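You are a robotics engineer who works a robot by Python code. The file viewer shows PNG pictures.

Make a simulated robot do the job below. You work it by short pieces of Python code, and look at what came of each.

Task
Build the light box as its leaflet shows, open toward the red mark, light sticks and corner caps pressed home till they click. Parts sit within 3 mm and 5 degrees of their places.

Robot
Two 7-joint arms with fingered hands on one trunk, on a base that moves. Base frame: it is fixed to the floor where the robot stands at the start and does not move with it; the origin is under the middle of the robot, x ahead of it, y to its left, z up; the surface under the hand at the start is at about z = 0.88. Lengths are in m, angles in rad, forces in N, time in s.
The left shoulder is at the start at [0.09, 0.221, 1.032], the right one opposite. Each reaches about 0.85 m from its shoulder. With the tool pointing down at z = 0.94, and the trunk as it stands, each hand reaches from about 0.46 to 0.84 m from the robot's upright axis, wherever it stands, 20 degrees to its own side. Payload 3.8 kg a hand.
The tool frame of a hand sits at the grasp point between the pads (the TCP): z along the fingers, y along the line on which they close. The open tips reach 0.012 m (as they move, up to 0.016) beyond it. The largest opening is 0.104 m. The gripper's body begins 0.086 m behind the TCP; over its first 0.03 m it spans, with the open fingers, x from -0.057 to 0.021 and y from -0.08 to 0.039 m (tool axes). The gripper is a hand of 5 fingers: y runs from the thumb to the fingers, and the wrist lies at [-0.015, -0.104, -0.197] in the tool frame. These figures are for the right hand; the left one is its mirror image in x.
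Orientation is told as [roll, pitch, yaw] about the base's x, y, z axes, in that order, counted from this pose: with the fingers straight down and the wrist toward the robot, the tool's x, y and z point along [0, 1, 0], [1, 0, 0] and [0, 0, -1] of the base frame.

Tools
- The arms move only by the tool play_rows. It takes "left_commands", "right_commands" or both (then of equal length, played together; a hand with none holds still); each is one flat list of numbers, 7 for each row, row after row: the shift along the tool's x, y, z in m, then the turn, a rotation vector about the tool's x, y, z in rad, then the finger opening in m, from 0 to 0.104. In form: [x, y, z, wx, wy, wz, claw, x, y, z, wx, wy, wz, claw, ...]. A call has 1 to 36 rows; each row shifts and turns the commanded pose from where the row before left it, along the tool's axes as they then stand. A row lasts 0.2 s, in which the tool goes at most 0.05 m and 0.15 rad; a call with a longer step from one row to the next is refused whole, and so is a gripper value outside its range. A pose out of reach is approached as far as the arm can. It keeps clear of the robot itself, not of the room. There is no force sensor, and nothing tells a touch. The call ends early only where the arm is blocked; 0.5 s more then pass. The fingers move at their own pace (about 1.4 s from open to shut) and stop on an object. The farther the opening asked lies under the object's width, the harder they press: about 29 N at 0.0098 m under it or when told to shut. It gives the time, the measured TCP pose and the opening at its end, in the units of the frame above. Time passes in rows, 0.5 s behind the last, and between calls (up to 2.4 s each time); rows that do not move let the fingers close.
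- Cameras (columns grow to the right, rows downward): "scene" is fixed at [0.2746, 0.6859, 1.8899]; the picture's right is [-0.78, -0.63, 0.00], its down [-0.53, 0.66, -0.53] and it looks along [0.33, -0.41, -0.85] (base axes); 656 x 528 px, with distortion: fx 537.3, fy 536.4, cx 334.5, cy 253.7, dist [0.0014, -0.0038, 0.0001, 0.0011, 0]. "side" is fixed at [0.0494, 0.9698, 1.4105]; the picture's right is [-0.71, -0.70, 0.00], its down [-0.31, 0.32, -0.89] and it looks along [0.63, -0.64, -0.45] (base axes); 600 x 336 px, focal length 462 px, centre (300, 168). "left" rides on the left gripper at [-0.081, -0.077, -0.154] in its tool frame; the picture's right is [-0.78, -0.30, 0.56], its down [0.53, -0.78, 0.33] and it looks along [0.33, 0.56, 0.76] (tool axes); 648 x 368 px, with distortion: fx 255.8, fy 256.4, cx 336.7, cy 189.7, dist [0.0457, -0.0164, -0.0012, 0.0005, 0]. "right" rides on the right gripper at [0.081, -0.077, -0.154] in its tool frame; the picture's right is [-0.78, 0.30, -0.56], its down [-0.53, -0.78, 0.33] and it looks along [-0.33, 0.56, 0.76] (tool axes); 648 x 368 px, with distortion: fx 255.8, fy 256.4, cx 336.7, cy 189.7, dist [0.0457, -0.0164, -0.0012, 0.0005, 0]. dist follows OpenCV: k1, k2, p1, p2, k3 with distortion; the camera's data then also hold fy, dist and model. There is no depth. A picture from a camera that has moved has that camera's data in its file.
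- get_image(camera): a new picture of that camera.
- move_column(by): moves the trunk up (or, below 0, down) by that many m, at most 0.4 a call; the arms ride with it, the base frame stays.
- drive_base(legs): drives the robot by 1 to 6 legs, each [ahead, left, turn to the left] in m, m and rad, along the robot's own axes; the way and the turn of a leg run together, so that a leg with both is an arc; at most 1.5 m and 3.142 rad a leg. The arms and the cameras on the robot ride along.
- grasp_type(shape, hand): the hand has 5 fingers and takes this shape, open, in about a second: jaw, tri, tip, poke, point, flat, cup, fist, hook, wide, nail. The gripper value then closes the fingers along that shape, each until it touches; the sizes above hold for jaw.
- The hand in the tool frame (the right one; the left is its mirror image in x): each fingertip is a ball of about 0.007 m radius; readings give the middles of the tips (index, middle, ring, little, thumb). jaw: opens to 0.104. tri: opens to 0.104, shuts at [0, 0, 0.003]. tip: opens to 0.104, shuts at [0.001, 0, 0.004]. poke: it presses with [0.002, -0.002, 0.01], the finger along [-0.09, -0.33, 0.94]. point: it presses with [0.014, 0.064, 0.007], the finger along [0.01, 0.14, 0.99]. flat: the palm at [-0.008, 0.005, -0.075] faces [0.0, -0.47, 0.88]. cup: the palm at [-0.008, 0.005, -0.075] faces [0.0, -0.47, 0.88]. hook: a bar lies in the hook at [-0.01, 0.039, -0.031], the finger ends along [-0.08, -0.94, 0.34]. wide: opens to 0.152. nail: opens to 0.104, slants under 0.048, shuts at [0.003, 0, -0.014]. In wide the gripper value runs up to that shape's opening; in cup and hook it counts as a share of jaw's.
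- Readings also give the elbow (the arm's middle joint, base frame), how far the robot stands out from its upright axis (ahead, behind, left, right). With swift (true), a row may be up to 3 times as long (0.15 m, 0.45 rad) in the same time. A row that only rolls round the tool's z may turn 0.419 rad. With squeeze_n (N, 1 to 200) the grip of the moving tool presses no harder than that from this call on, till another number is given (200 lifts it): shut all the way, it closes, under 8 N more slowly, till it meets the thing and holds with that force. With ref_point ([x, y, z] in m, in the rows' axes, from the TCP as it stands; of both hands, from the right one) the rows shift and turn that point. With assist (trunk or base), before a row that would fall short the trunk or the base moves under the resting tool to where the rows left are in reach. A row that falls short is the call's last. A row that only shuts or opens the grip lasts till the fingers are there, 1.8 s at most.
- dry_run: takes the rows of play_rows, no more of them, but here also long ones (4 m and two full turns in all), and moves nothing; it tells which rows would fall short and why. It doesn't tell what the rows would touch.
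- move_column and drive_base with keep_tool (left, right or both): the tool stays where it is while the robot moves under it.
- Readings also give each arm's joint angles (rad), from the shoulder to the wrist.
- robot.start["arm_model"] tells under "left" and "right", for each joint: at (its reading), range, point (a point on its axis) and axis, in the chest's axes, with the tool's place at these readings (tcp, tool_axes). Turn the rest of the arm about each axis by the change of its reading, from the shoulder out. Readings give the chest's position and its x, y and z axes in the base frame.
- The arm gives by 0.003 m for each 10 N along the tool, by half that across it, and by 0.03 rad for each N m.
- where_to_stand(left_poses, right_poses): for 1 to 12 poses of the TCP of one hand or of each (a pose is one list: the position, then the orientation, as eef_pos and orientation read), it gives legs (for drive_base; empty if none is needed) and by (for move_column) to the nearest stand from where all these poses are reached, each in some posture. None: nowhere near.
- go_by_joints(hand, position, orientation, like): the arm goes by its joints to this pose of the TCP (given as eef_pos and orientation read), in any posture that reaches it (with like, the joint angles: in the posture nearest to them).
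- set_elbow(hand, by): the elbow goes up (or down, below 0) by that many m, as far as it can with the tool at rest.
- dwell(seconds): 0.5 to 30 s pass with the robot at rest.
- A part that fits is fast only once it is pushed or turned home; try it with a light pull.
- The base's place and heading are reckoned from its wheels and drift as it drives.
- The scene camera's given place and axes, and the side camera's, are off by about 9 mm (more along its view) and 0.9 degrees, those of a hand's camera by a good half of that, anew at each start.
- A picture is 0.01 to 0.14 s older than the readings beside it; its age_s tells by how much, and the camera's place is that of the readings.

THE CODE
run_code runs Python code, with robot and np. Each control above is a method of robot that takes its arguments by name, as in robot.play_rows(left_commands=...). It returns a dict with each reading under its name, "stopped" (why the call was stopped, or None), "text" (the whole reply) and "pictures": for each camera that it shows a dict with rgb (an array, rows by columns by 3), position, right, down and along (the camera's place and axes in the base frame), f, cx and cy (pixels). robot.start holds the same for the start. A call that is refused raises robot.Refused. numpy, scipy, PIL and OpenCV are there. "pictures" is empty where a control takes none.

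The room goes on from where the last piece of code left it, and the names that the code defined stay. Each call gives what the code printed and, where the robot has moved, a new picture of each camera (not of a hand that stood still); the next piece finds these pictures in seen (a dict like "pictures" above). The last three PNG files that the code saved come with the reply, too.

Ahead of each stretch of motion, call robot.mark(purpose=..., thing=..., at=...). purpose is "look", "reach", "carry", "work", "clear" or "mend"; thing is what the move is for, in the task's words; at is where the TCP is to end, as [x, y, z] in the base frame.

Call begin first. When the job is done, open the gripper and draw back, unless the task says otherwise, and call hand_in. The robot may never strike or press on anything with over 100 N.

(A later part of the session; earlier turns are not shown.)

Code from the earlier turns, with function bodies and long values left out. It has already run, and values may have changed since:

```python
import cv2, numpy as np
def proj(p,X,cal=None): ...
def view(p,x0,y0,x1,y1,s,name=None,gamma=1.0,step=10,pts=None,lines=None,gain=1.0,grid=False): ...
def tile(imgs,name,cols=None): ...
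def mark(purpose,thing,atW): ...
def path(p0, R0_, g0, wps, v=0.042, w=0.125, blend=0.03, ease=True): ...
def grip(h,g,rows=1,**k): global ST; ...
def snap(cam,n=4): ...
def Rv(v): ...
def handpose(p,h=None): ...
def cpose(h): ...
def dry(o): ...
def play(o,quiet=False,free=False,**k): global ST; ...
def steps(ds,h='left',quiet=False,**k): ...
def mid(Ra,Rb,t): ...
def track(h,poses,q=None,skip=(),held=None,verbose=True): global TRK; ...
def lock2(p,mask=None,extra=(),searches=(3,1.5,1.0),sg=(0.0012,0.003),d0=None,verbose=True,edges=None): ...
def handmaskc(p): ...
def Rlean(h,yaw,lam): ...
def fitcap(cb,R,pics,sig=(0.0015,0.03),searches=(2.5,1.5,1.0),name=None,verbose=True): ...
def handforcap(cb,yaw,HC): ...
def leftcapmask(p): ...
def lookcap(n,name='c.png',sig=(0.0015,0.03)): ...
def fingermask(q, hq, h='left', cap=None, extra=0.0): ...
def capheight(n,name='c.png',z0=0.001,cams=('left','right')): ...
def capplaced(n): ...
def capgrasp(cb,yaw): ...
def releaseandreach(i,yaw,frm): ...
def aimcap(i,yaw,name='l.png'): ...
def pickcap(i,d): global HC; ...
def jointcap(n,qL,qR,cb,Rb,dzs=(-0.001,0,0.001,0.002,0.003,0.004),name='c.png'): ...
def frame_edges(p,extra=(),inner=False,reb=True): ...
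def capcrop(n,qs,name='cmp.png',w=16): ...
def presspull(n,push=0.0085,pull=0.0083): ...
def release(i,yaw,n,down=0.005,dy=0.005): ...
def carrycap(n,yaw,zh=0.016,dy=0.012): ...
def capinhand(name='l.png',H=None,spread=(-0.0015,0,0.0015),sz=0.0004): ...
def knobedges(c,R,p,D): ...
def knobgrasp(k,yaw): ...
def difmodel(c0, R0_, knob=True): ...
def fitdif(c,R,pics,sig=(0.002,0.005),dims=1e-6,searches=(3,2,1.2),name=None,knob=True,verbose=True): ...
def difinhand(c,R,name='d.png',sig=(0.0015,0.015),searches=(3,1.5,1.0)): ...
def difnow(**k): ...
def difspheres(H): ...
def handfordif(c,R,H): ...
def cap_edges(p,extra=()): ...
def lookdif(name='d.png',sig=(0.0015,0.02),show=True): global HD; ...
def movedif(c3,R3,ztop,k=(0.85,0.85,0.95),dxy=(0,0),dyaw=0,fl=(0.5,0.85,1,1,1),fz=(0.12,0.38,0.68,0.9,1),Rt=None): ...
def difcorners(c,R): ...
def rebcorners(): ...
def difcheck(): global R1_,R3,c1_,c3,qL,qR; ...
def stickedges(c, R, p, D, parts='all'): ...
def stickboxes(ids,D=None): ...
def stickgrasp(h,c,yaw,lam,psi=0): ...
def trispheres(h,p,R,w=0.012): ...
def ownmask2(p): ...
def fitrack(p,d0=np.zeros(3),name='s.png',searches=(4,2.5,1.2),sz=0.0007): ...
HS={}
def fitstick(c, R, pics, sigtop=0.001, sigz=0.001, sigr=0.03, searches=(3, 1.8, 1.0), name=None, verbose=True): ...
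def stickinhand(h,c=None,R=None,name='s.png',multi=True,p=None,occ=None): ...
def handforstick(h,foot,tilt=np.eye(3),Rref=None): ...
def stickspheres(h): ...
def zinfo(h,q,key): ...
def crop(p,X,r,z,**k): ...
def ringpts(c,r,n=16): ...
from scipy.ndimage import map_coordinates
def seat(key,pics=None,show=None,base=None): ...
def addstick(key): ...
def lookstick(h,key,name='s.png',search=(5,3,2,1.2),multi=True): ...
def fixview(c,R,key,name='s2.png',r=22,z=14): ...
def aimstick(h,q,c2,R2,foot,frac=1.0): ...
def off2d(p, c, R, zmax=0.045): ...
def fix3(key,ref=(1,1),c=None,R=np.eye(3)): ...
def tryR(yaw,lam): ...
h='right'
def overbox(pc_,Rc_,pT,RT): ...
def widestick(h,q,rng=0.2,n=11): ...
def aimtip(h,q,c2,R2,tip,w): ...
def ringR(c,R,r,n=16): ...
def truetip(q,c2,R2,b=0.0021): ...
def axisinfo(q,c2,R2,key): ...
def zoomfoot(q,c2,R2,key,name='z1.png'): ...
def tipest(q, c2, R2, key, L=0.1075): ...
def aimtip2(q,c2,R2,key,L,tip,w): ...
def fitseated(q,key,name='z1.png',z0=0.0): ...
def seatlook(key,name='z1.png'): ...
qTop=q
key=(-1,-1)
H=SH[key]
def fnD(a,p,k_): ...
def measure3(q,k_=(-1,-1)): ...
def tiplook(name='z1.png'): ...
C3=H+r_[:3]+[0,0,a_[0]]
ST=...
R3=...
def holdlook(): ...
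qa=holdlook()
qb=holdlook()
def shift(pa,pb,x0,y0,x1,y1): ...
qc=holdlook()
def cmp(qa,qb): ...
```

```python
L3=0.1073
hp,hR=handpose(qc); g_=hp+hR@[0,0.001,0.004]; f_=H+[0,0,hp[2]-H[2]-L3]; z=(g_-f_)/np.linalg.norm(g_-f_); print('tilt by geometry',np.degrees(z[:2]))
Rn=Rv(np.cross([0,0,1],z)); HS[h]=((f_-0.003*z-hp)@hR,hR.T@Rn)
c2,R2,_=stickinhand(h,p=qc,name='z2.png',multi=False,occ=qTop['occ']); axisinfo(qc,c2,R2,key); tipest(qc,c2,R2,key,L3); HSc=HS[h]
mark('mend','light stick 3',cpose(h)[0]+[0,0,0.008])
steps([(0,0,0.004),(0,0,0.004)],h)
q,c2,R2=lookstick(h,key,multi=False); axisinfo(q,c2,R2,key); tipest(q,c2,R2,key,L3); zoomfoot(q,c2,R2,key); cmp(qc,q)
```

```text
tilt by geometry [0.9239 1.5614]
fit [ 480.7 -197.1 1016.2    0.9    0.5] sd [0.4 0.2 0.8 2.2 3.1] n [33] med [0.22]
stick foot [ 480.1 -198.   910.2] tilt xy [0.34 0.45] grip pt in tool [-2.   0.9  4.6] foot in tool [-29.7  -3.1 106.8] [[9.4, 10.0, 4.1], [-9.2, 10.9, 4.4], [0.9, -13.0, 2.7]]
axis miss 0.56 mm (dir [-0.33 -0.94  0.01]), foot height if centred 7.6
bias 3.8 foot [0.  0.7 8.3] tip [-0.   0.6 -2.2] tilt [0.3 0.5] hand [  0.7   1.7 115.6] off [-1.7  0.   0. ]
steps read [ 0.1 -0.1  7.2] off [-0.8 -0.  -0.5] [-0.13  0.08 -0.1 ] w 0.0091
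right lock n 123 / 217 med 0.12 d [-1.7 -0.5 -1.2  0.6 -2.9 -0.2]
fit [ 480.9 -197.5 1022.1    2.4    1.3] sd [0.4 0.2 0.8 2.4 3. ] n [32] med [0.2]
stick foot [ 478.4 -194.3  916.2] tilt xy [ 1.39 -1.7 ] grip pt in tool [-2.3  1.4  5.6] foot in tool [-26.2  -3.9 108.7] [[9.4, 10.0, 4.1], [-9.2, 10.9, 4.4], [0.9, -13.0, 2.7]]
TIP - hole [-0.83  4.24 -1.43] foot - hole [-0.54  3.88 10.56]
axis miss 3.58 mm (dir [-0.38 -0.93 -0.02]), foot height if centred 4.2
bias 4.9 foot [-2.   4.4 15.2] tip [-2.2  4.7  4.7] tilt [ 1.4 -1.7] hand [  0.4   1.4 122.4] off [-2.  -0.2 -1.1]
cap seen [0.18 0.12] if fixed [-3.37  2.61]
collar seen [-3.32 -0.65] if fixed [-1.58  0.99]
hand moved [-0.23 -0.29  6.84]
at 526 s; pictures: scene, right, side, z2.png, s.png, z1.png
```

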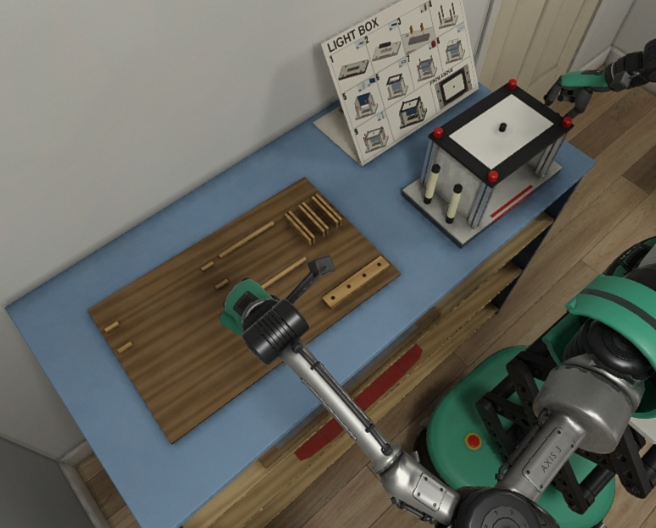

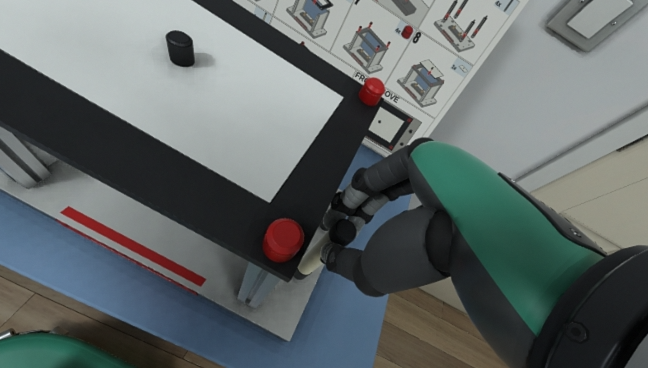

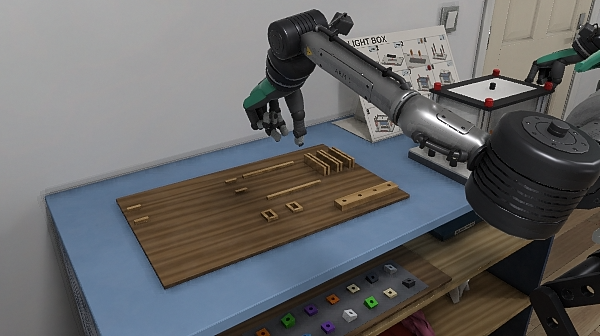

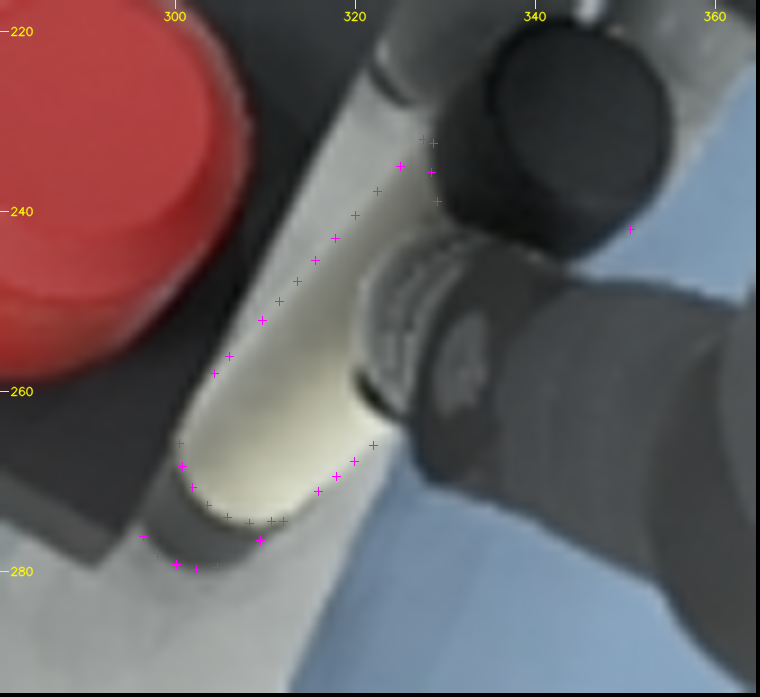

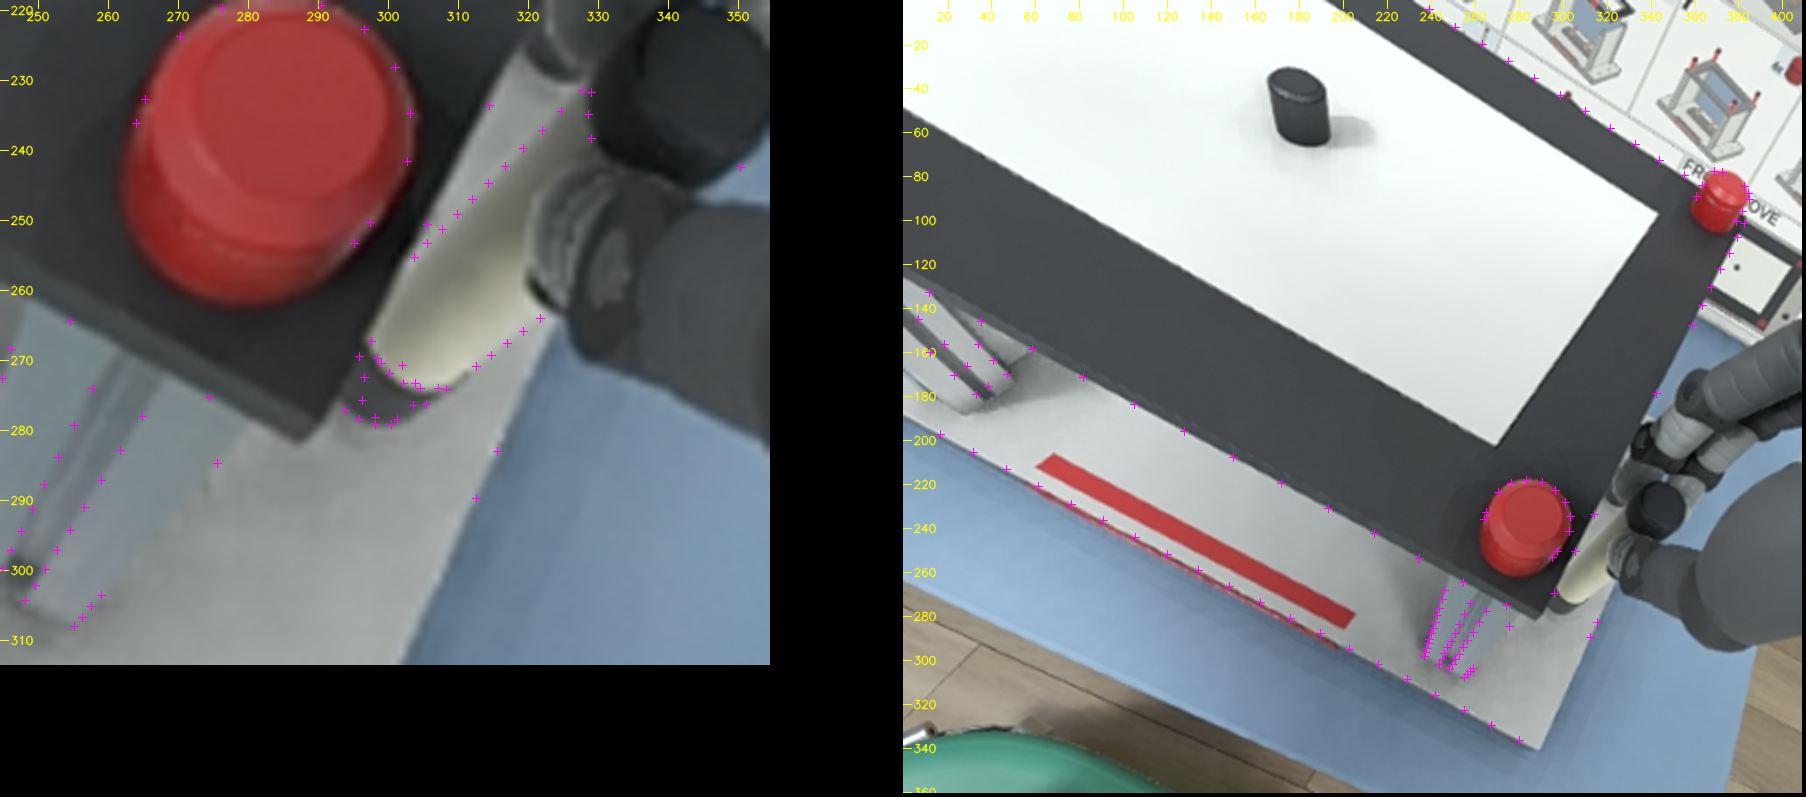

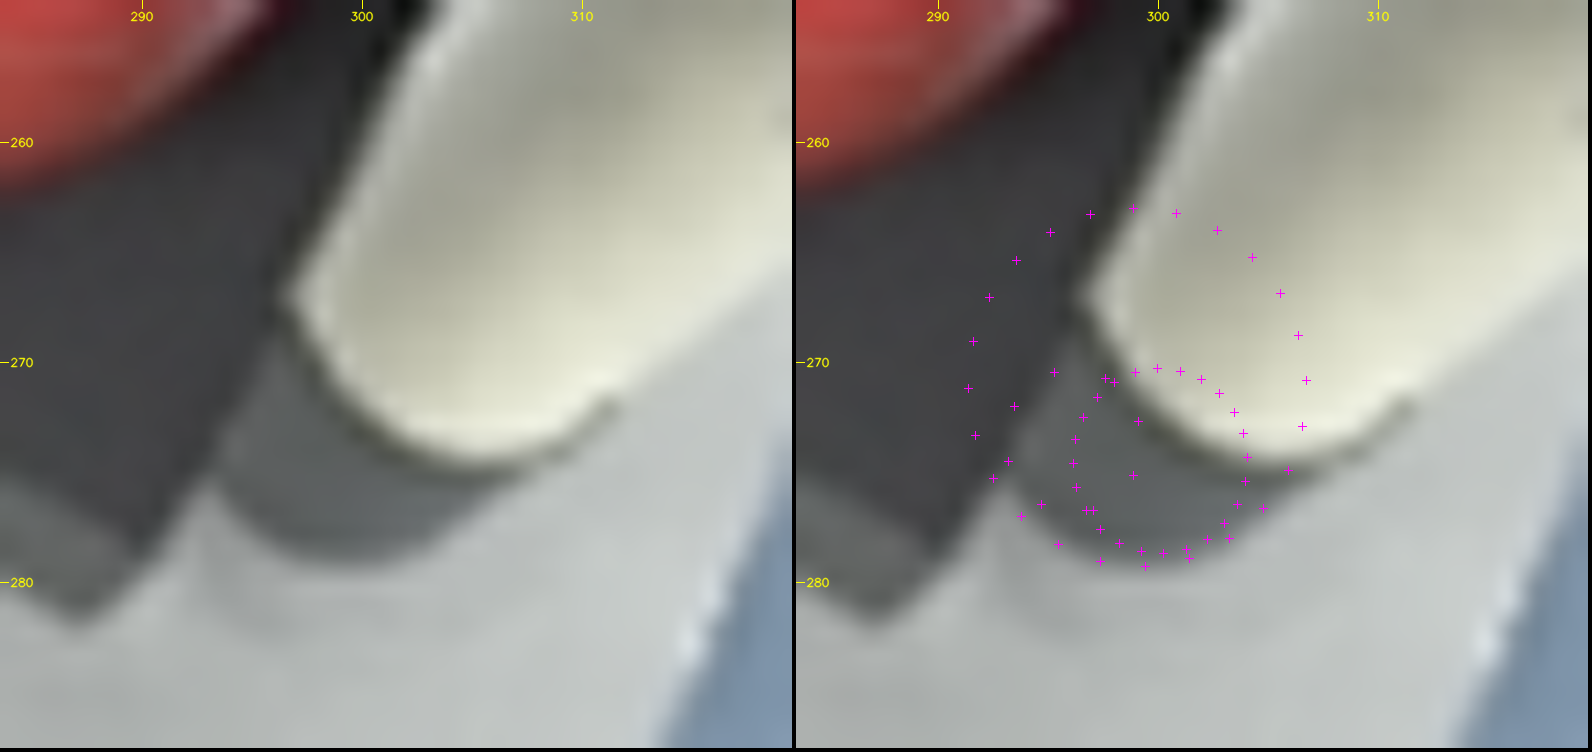

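```python
mark('mend','light stick 3',cpose(h)[0]+[0.002,-0.0044,-0.003])
steps([(0.0008,-0.002,-0.0008),(0.0009,-0.0022,-0.0022)],h)
q,c2,R2=lookstick(h,key,multi=False); axisinfo(q,c2,R2,key); tipest(q,c2,R2,key,L3); zoomfoot(q,c2,R2,key)
```

```text
steps read [ 2.2 -3.4 -2.2] off [-0.3  0.8  0.3] [-0.13  0.08 -0.1 ] w 0.0091
right lock n 123 / 218 med 0.13 d [-1.5 -1.2 -0.   0.6 -1.7 -1.2]
fit [ 482.8 -201.6 1018.5    0.3    0.5] sd [0.4 0.2 0.8 1.9 2.9] n [41] med [0.24]
stick foot [ 480.1 -198.7  912.5] tilt xy [ 1.49 -1.57] grip pt in tool [-2.6  1.7  6.2] foot in tool [-26.6  -3.9 109.3] [[9.4, 10.0, 4.1], [-9.2, 10.9, 4.4], [0.9, -13.0, 2.7]]
TIP - hole [ 0.85 -0.13 -5.05] foot - hole [ 1.16 -0.46  6.94]
axis miss 0.12 mm (dir [-0.37 -0.93 -0.02]), foot height if centred 9.7
bias 5.6 foot [-0.5  0.1 12.2] tip [-0.8  0.4  1.7] tilt [ 1.5 -1.6] hand [  2.   -2.6 119.5] off [-2.1 -0.1 -1. ]
at 527 s; pictures: scene, right, side, s.png, z1.png
```

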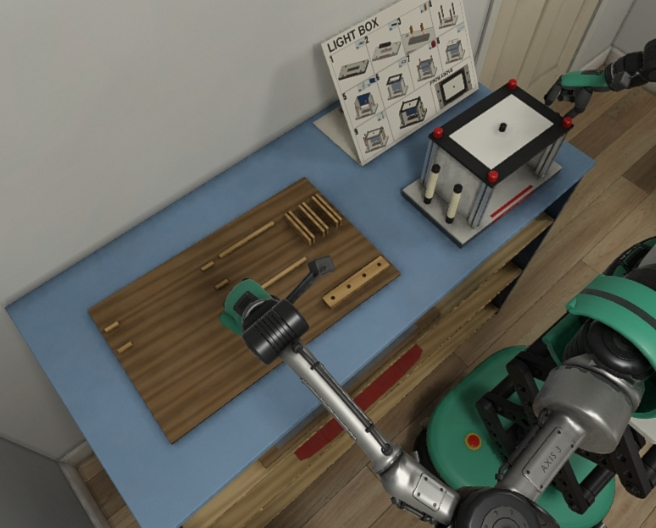

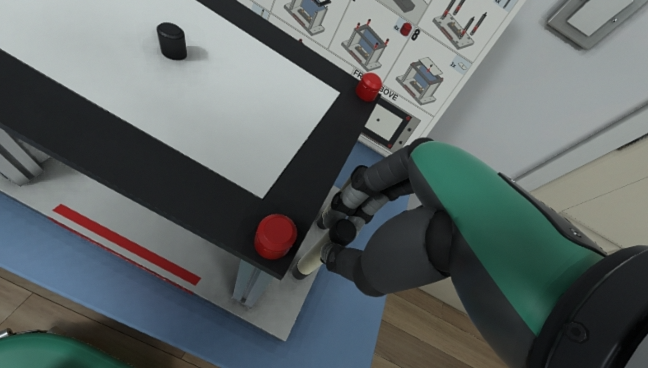

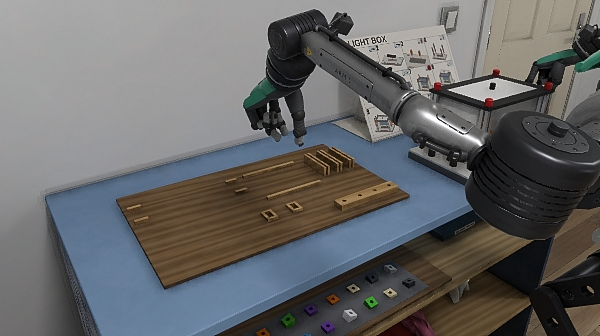

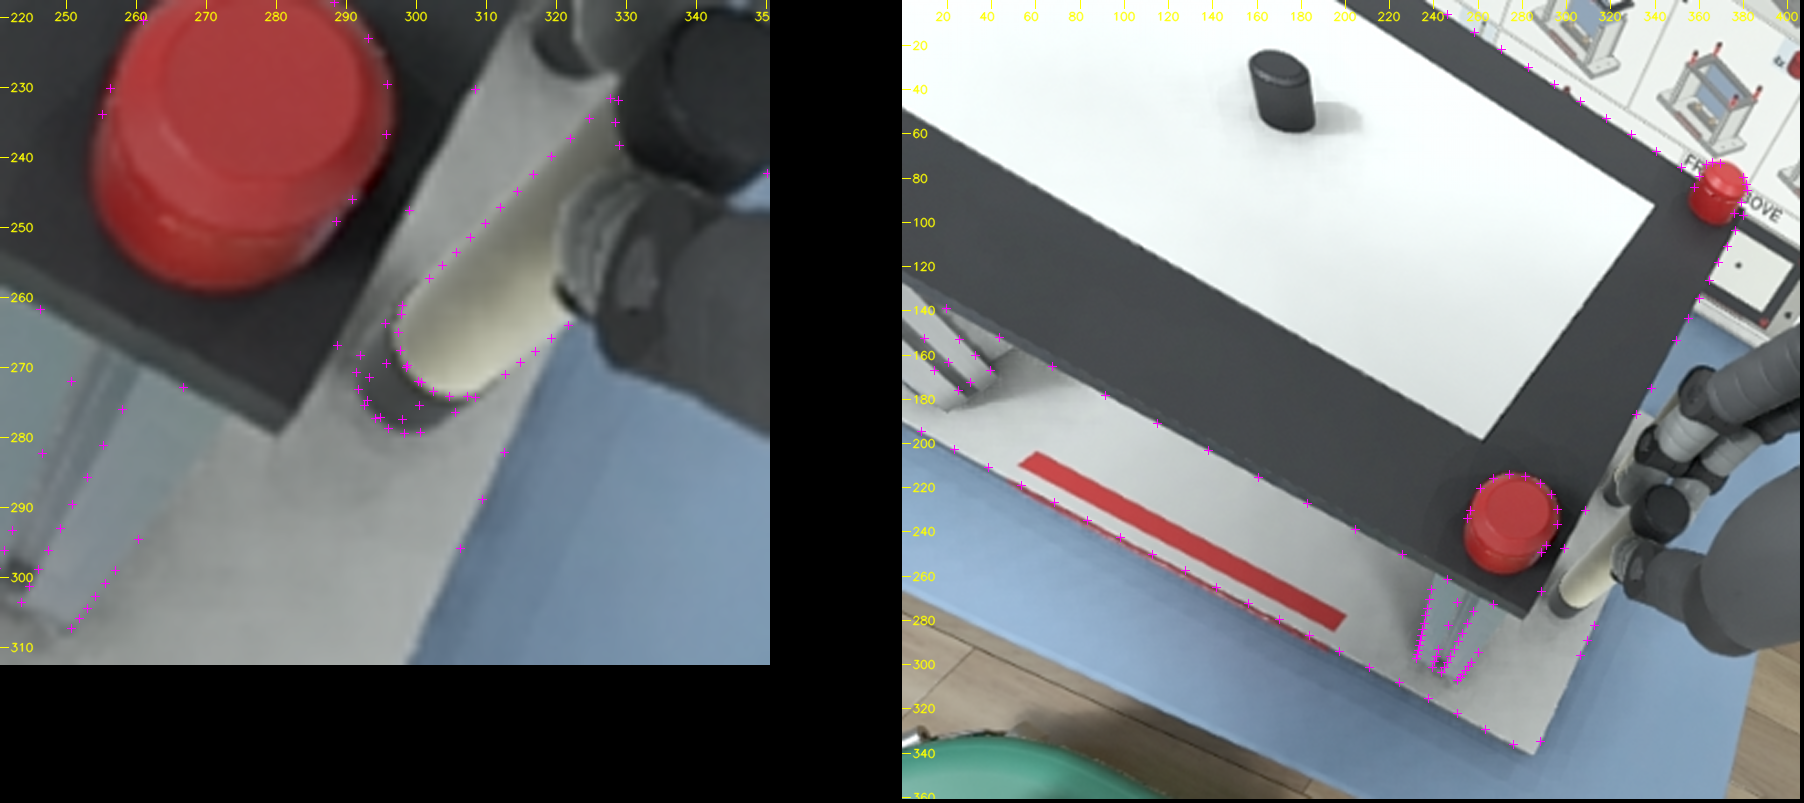

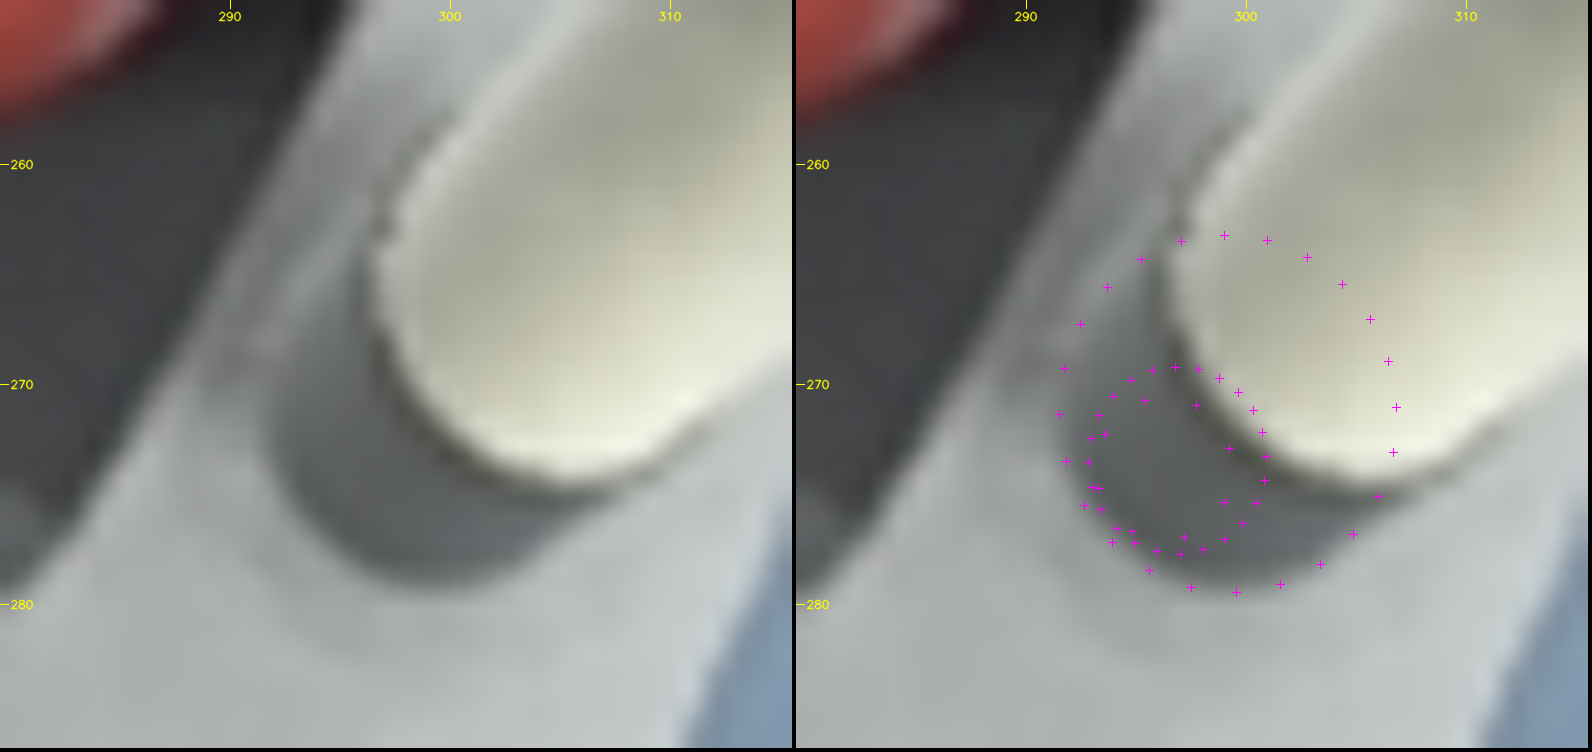

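```python
mark('mend','light stick 3',H+[0,0,0.112])
off=steps([(0.0005,-0.0002,-0.0012),(0.0001,0,-0.0024),(0,0.0001,-0.0024)],h)
if off[2]<0.0022:
    steps([(-0.0012,0.0013,-0.0007),(-0.0014,0.0013,-0.0008)],h)
q,c2,R2=lookstick(h,key,multi=False); axisinfo(q,c2,R2,key); tipest(q,c2,R2,key,L3); q0=q
```

```text
steps read [-0.5 -0.1 -4.9] off [-1.4  0.8  1.4] [-0.11 -0.09 -0.1 ] w 0.0091
steps read [-2.2  1.7 -1.8] off [-1.  -0.2  1.1] [-0.16 -0.21 -0.22] w 0.0077
right lock n 119 / 219 med 0.14 d [-1.5  0.1 -0.7  0.4 -2.3 -1.7]
fit [ 481.1 -198.6 1011.8   -0.3   -0.1] sd [0.4 0.2 0.8 1.9 3. ] n [39] med [0.2]
stick foot [ 480.6 -198.5  905.8] tilt xy [ 0.23 -0.08] grip pt in tool [-2.5  1.7  6.6] foot in tool [-29.4  -1.9 109.1] [[9.4, 10.0, 4.1], [-9.2, 10.9, 4.4], [0.9, -13.0, 2.7]]
TIP - hole [  1.68  -0.27 -11.82] foot - hole [ 1.73 -0.28  0.18]
axis miss 0.33 mm (dir [-0.34 -0.94  0.  ]), foot height if centred 5.1
bias 6.0 foot [-0.1  0.4  5.9] tip [-0.2  0.4 -4.6] tilt [ 0.2 -0.1] hand [  0.1   0.1 113.2] off [-2.   0.2  0.1]
at 529 s; pictures: scene, right, side, s.png
```

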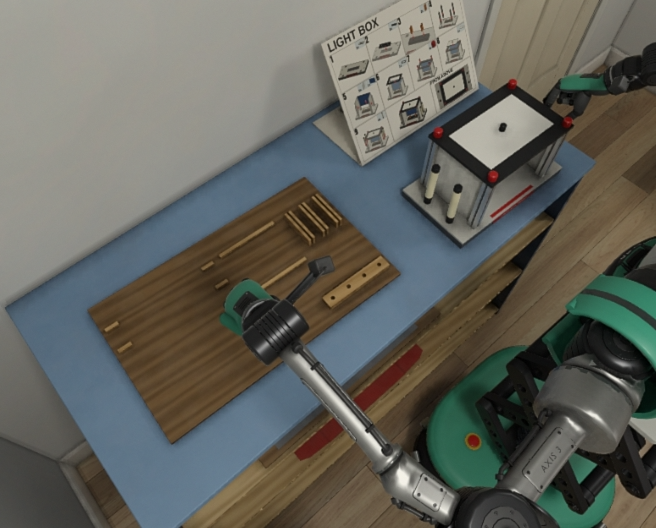

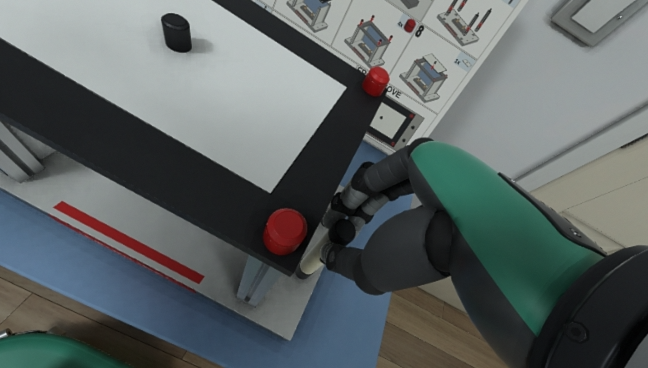

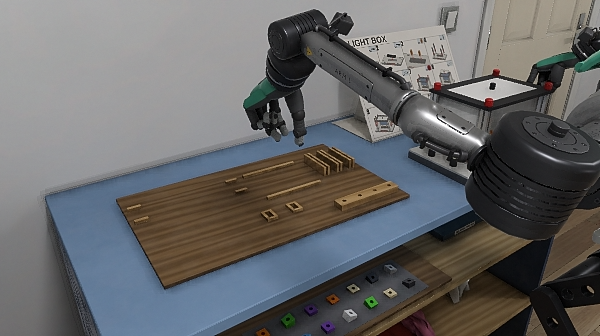

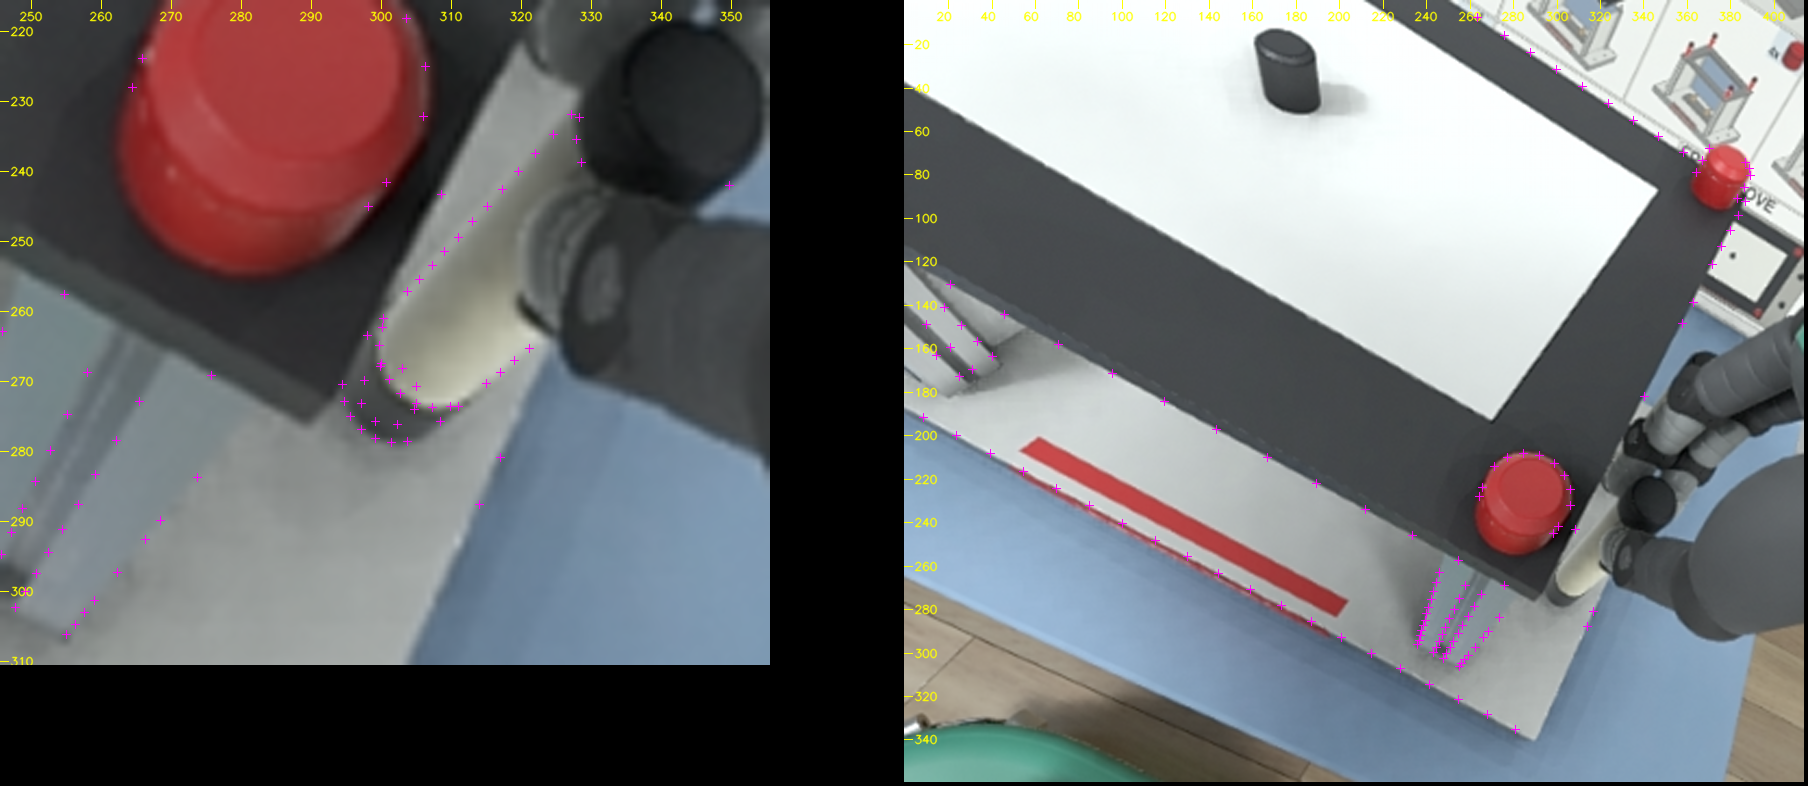

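```python
mark('work','light stick 3',H+[0,0,0.107])
def stage(qprev):
    p=snap(h,8); q=lock2(p,handmaskc(p),[(H+[0,0,0.06],np.eye(3),np.array([0.026,0.026,0.124]))],searches=(5,3,2,1.2),sg=(0.0012,0.0025)); q['mask']=ownmask2(q); q['occ']=qTop['occ']
    hp=handpose(q)[0]; print('  hand',np.round((hp-H)*1000,1),'cmd',np.round((cpose(h)[0]-H)*1000,1),'lag %.1f'%((hp-cpose(h)[0])[2]*1000),'tips',np.round(np.array(ST['right_fingertips'])[[0,1,4]]*1000,1).tolist())
    print('  in-hand shift cap',np.round(shift(qprev,q,327,216,358,243),2),'collar',np.round(shift(qprev,q,302,268,316,284),2)); return q
steps([(0,0,0),(0,0,-0.002),(0,0,-0.002),(0,0,-0.0015)],h,squeeze_n=19)
qs1=stage(q0)
```

```text
steps read [ 0.5  0.9 -2.7] off [-0.5  0.8  3.9] [-0.15 -0.27 -0.22] w 0.0084
right lock n 121 / 220 med 0.15 d [-1.7 -0.9 -0.1 -0.1 -4.  -1.5]
  hand [  0.1   0.5 111.2] cmd [  2.1  -0.  107.5] lag 3.7 tips [[8.6, 10.0, 2.6], [-9.2, 10.9, 4.4], [0.6, -11.9, 3.4]]
  in-hand shift cap [ 0.69 -0.43] collar [0.52 0.15]
at 530 s; pictures: scene, side
```

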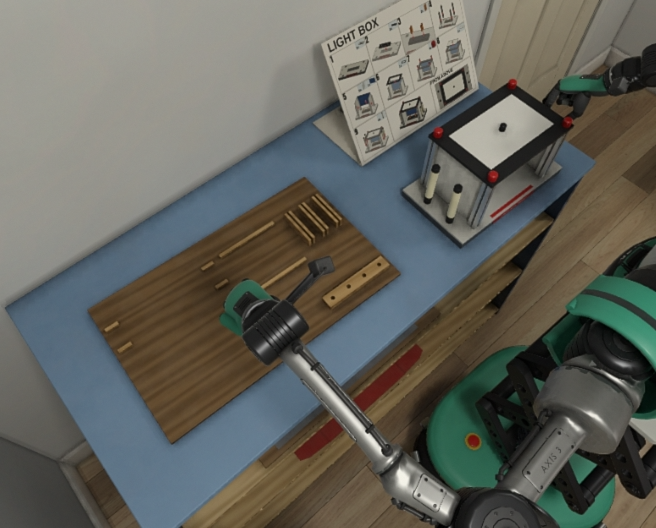

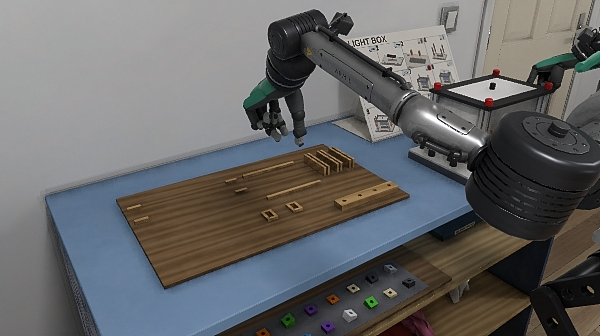

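```python
steps([(0,-0.0003,-0.0015),(0,0,-0.0012)],h)
qs2=stage(q0)
if (handpose(qs2)[0]-H)[2]>0.1085:
    steps([(0,0,-0.0012),(0,0,-0.001)],h)
    qs3=stage(q0)
```

```text
steps read [-1.4 -1.4 -3. ] off [-1.9 -0.3  3.6] [-0.14 -0.39 -0.22] w 0.0085
right lock n 118 / 220 med 0.14 d [-1.  -1.  -0.8  2.3 -2.5 -1.7]
  hand [  0.   -0.2 107.6] cmd [  2.1  -0.3 104.8] lag 2.8 tips [[8.6, 10.0, 2.6], [-9.2, 10.9, 4.4], [0.6, -11.9, 3.4]]
  in-hand shift cap [ 0.63 -0.49] collar [-0.28 -0.18]
at 531 s; pictures: scene, right, side
```

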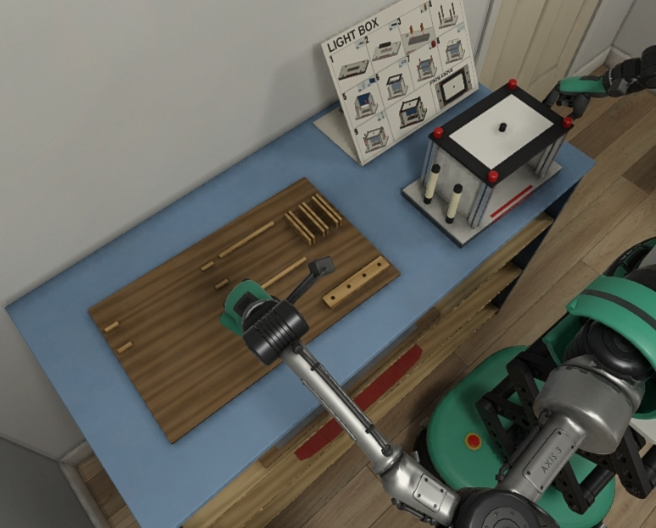

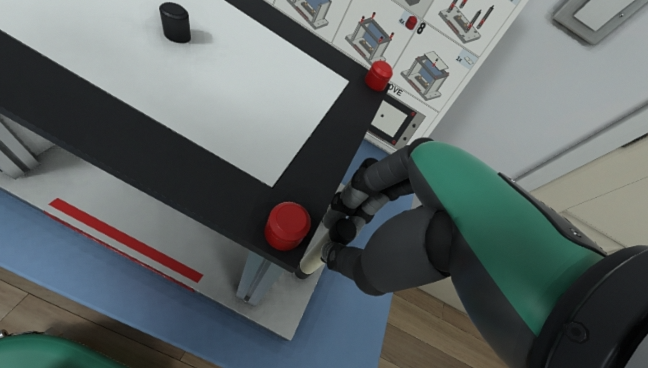

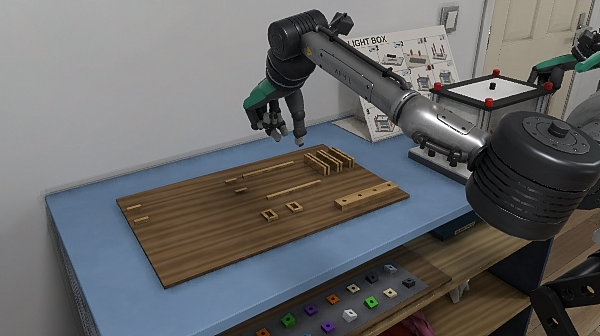

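```python
steps([(0,0,-0.0016),(0,0,-0.0016),(0,0,0)],h)
qs3=stage(q0)
c2,R2,_=stickinhand(h,p=qs3,name='z2.png',multi=False,occ=qTop['occ']); axisinfo(qs3,c2,R2,key); tipest(qs3,c2,R2,key,L3)
```

```text
steps read [ 1.8  0.4 -1.4] off [-0.2  0.1  5.4] [-0.13 -0.5  -0.16] w 0.0087
right lock n 115 / 220 med 0.14 d [-2.5  0.4  0.3  2.7 -2.3 -1.1]
  hand [  0.6  -0.7 105.9] cmd [  2.1  -0.3 101.6] lag 4.3 tips [[8.6, 10.0, 2.6], [-9.2, 10.9, 4.4], [0.6, -11.9, 3.4]]
  in-hand shift cap [ 0.73 -0.55] collar [-0.69  0.2 ]
fit [ 482.2 -199.6 1005.     0.2    1.3] sd [0.4 0.2 0.8 2.1 3.2] n [37] med [0.22]
stick foot [ 480.7 -198.4  899. ] tilt xy [ 0.8  -0.65] grip pt in tool [-2.6  2.3  6.1] foot in tool [-28.2  -2.9 108.8] [[8.6, 10.0, 2.6], [-9.2, 10.9, 4.4], [0.6, -11.9, 3.4]]
axis miss 0.38 mm (dir [-0.35 -0.94 -0.01]), foot height if centred -1.5
bias 5.5 foot [ 0.1  0.4 -1.4] tip [ -0.1   0.5 -11.9] tilt [ 0.8 -0.6] hand [  0.6  -0.7 105.9] off [-1.5 -0.4  4.3]
at 532 s; pictures: scene, side, z2.png
```

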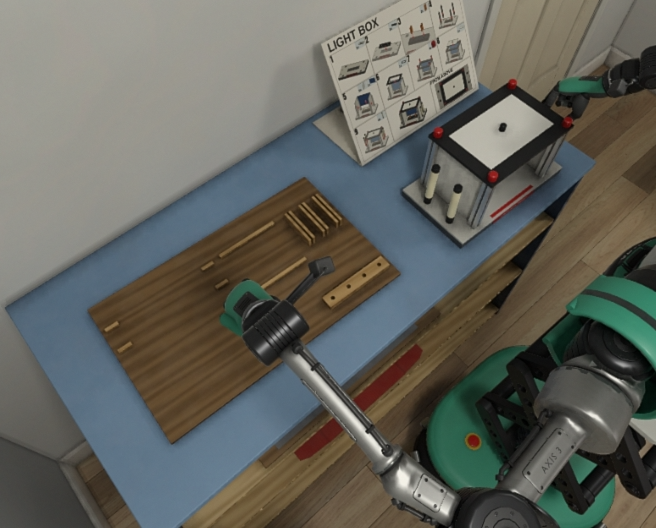

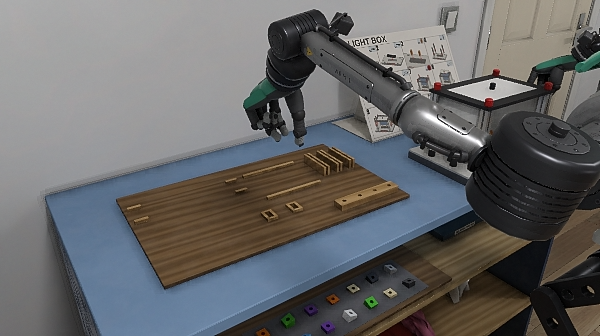

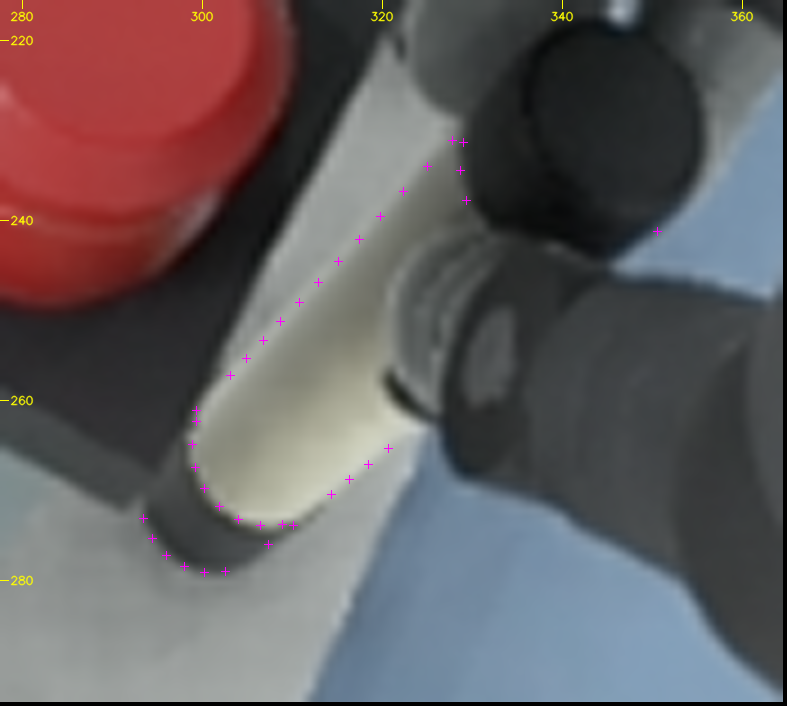

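```python
steps([(-0.0003,0,-0.0022),(0,0,0)],h)
qs4=stage(q0)
```

```text
steps read [-0.1  0.3 -1.3] off [0.1 0.4 6.3] [-0.18 -0.56 -0.22] w 0.0088
right lock n 119 / 220 med 0.14 d [-1.7  0.2 -0.9  1.9 -1.9 -1. ]
  hand [  0.4  -0.2 105.6] cmd [ 1.8 -0.3 99.4] lag 6.2 tips [[8.7, 8.4, 3.3], [-8.8, 10.8, 3.6], [0.6, -11.9, 3.4]]
  in-hand shift cap [ 0.8  -0.54] collar [-0.39  0.51]
at 532 s; pictures: scene, side
```

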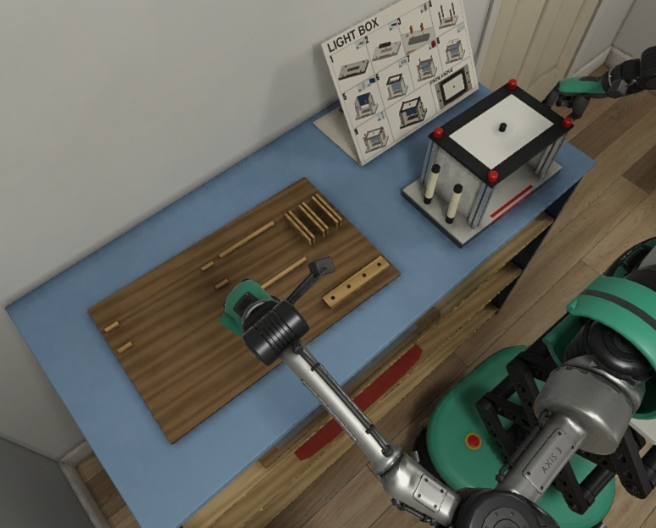

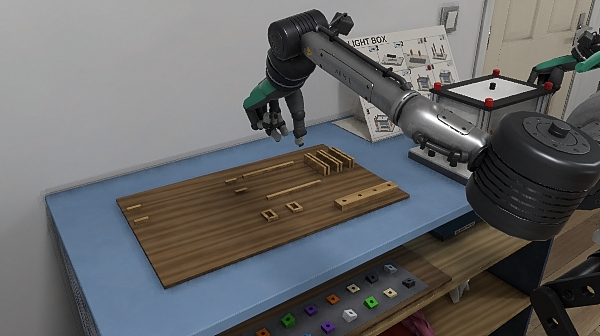

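```python
mark('work','light stick 3',H+[0,0,0.107])
steps([(0,0,0.004),(0,0,0.003),(0,0,0.0021),(0,0,0)],h,squeeze_n=14)
qs5=stage(q0)
for nm,box,X in(('cap',(327,216,358,243),H+[0,0,0.113]),('collar',(302,268,316,284),H+[0,0,0.015])):
    print(nm,'seen',np.round(shift(qs4,qs5,*box),2),'if fixed',np.round(proj(qs5,np.array([X]))[0]-proj(qs4,np.array([X]))[0],2))
```

```text
steps read [-1.2 -0.4  2.3] off [-1.2  0.  -0.5] [-0.18  0.01 -0.16] w 0.0078
right lock n 121 / 221 med 0.16 d [-1.5  0.1 -0.9  0.5 -1.5 -2.1]
  hand [  0.   -0.3 106.8] cmd [  1.8  -0.3 108.5] lag -1.7 tips [[8.6, 10.2, 3.8], [-8.6, 11.5, 4.0], [0.2, -13.1, 2.8]]
  in-hand shift cap [0.6  0.22] collar [-0.08 -0.5 ]
cap seen [-0.28  0.76] if fixed [-0.57  0.18]
collar seen [ 0.27 -1.02] if fixed [ 0.28 -1.05]
at 534 s; pictures: scene, side
```

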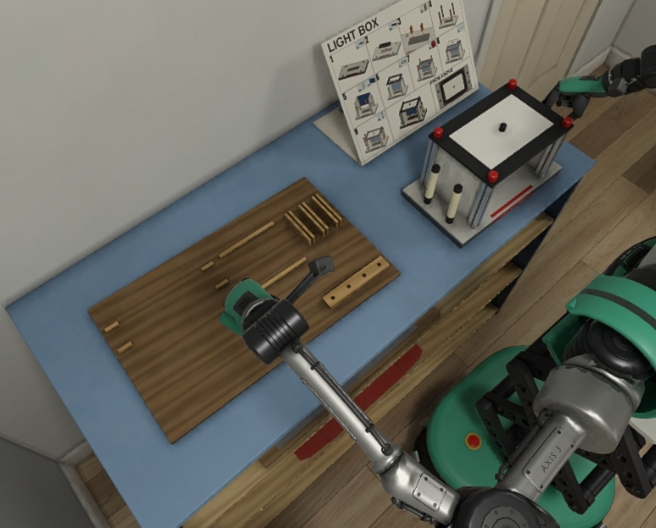

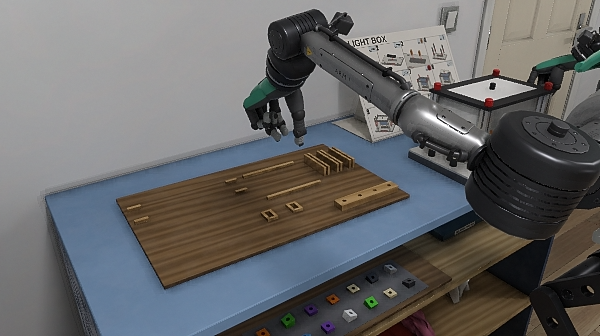

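```python
steps([(0,0,0.0012),(0,0,0)],h)
qs6=stage(q0)
for nm,box,X in(('cap',(327,216,358,243),H+[0,0,0.113]),('collar',(302,268,316,284),H+[0,0,0.015])):
    print(nm,'seen',np.round(shift(qs4,qs6,*box),2),'if fixed',np.round(proj(qs6,np.array([X]))[0]-proj(qs4,np.array([X]))[0],2))
```

```text
steps read [ 0.3 -0.1  0.3] off [-0.8 -0.1 -1.4] [-0.24  0.07 -0.28] w 0.0078
right lock n 120 / 220 med 0.16 d [-1.3  0.2 -0.8  0.1 -1.4 -2.2]
  hand [  0.4  -0.4 107.2] cmd [  1.8  -0.3 109.7] lag -2.5 tips [[8.6, 10.2, 3.8], [-8.6, 11.5, 4.0], [0.2, -13.1, 2.8]]
  in-hand shift cap [0.67 0.28] collar [-0.3 -0.2]
cap seen [-0.2   0.81] if fixed [-1.07  0.76]
collar seen [ 0.11 -0.68] if fixed [-0.03 -0.69]
at 534 s; pictures: scene, side
```

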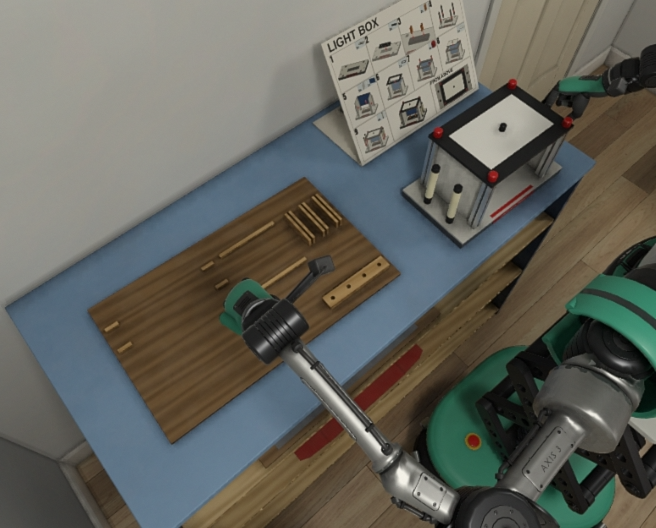

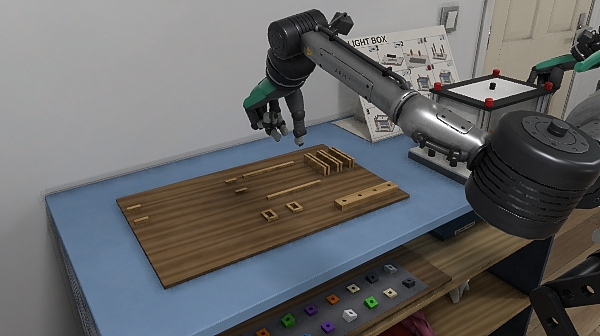

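```python
pc_,Rc_=cpose(h); p0_=pc_+[0,0,-0.0038]
ppR=np.array([0.46,-0.35,1.10]); RpR=Rlean(h,6,20)
WR=[(p0_+[0,-0.008,0.038],Rc_,0.034),(p0_+[0,-0.05,0.065],mid(Rc_,RpR,0.4),0.04),(ppR,RpR,0.06)]
dr=path(p0_+[0,-0.001,0.004],Rc_,0.034,WR,blend=0.03)
track(h,[(p0_,Rc_,0.034)],skip=('S-1-1',)); c0_=TRK['clear']; track(h,dr[:2],skip=('S-1-1',)); c1_=TRK['clear']; track(h,dr[2:])
if min(c1_,TRK['clear'])>=7 and c0_>=4:
    mark('clear','light stick 3',ppR)
    play({h:[(p0_,Rc_,0.0),(p0_,Rc_,0.034),(p0_,Rc_,0.034),(p0_+[0,-0.001,0.004],Rc_,0.034)]},quiet=True); print(ST['right_grip_width'])
    if ST['right_grip_width']>0.028 and dry({h:dr}):
        play({h:dr},free=True)
        p=snap(h,12); q=lock2(p,handmaskc(p),[],searches=(5,3,2,1.2),sg=(0.002,0.004)); q['mask']=ownmask2(q); q['occ']=qTop['occ']; qEnd=q
        for k_,n_ in(((-1,-1),'z1.png'),((1,-1),'z2.png')): print(k_); fitseated(q,k_,n_)
        sc=snap('scene',12); tile([view(q,0,0,330,280,3,gamma=0.75,gain=1.15),view(sc,390,60,600,260,4,gamma=0.8)],'z3.png')
```

```text
right n 1 bad [] margin 0.25 end q [ 1.21  1.6  -1.12  2.26  1.36 -0.87  0.73] elbow [ 0.1  -0.45  1.2 ] zmin 1.20 clear [(9, 'fr1', 8, 0)]
right n 2 bad [] margin 0.26 end q [ 1.28  1.65 -1.05  2.2   1.58 -0.95  0.58] elbow [ 0.09 -0.46  1.21] zmin 1.20 clear [(11, 'fr1', 9, 0), (31, 'fr1', 10, 1)]
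right n 4 bad [] margin 0.38 end q [ 1.33  1.85 -1.07  1.93  2.03 -1.02  0.06] elbow [ 0.03 -0.45  1.23] zmin 1.22 clear [(61, 'S-1-1', 10, 0), (92, 'S-1-1', 10, 1), (126, 'S-1-1', 10, 2)]
0.0331
dry 6 rows: every row is in reach
right miss mm [ 0.4  0.1 -0.1] deg [ 0.01 -0.24  0.02] w 60.3 q [ 1.4   1.84 -1.12  1.94  2.02 -1.02  0.06] t 537.9
right lock n 160 / 257 med 0.16 d [-0.4 -2.2 -1.1  4.7 -2.5 -3.2]
(-1, -1)
fit [ 1.4 10.3 -2.7] sd [0.5 2.6 2.1] n [66] med [0.14]
foot height 1.4 tilt [-0.2 -0.6]
(1, -1)
fit [  0.5  -0.6 -18.3] sd [0.5 2.8 3.5] n [65] med [0.26]
foot height 0.5 tilt [-1.  0.]
at 538 s; pictures: scene, right, side, z1.png, z2.png, z3.png
```

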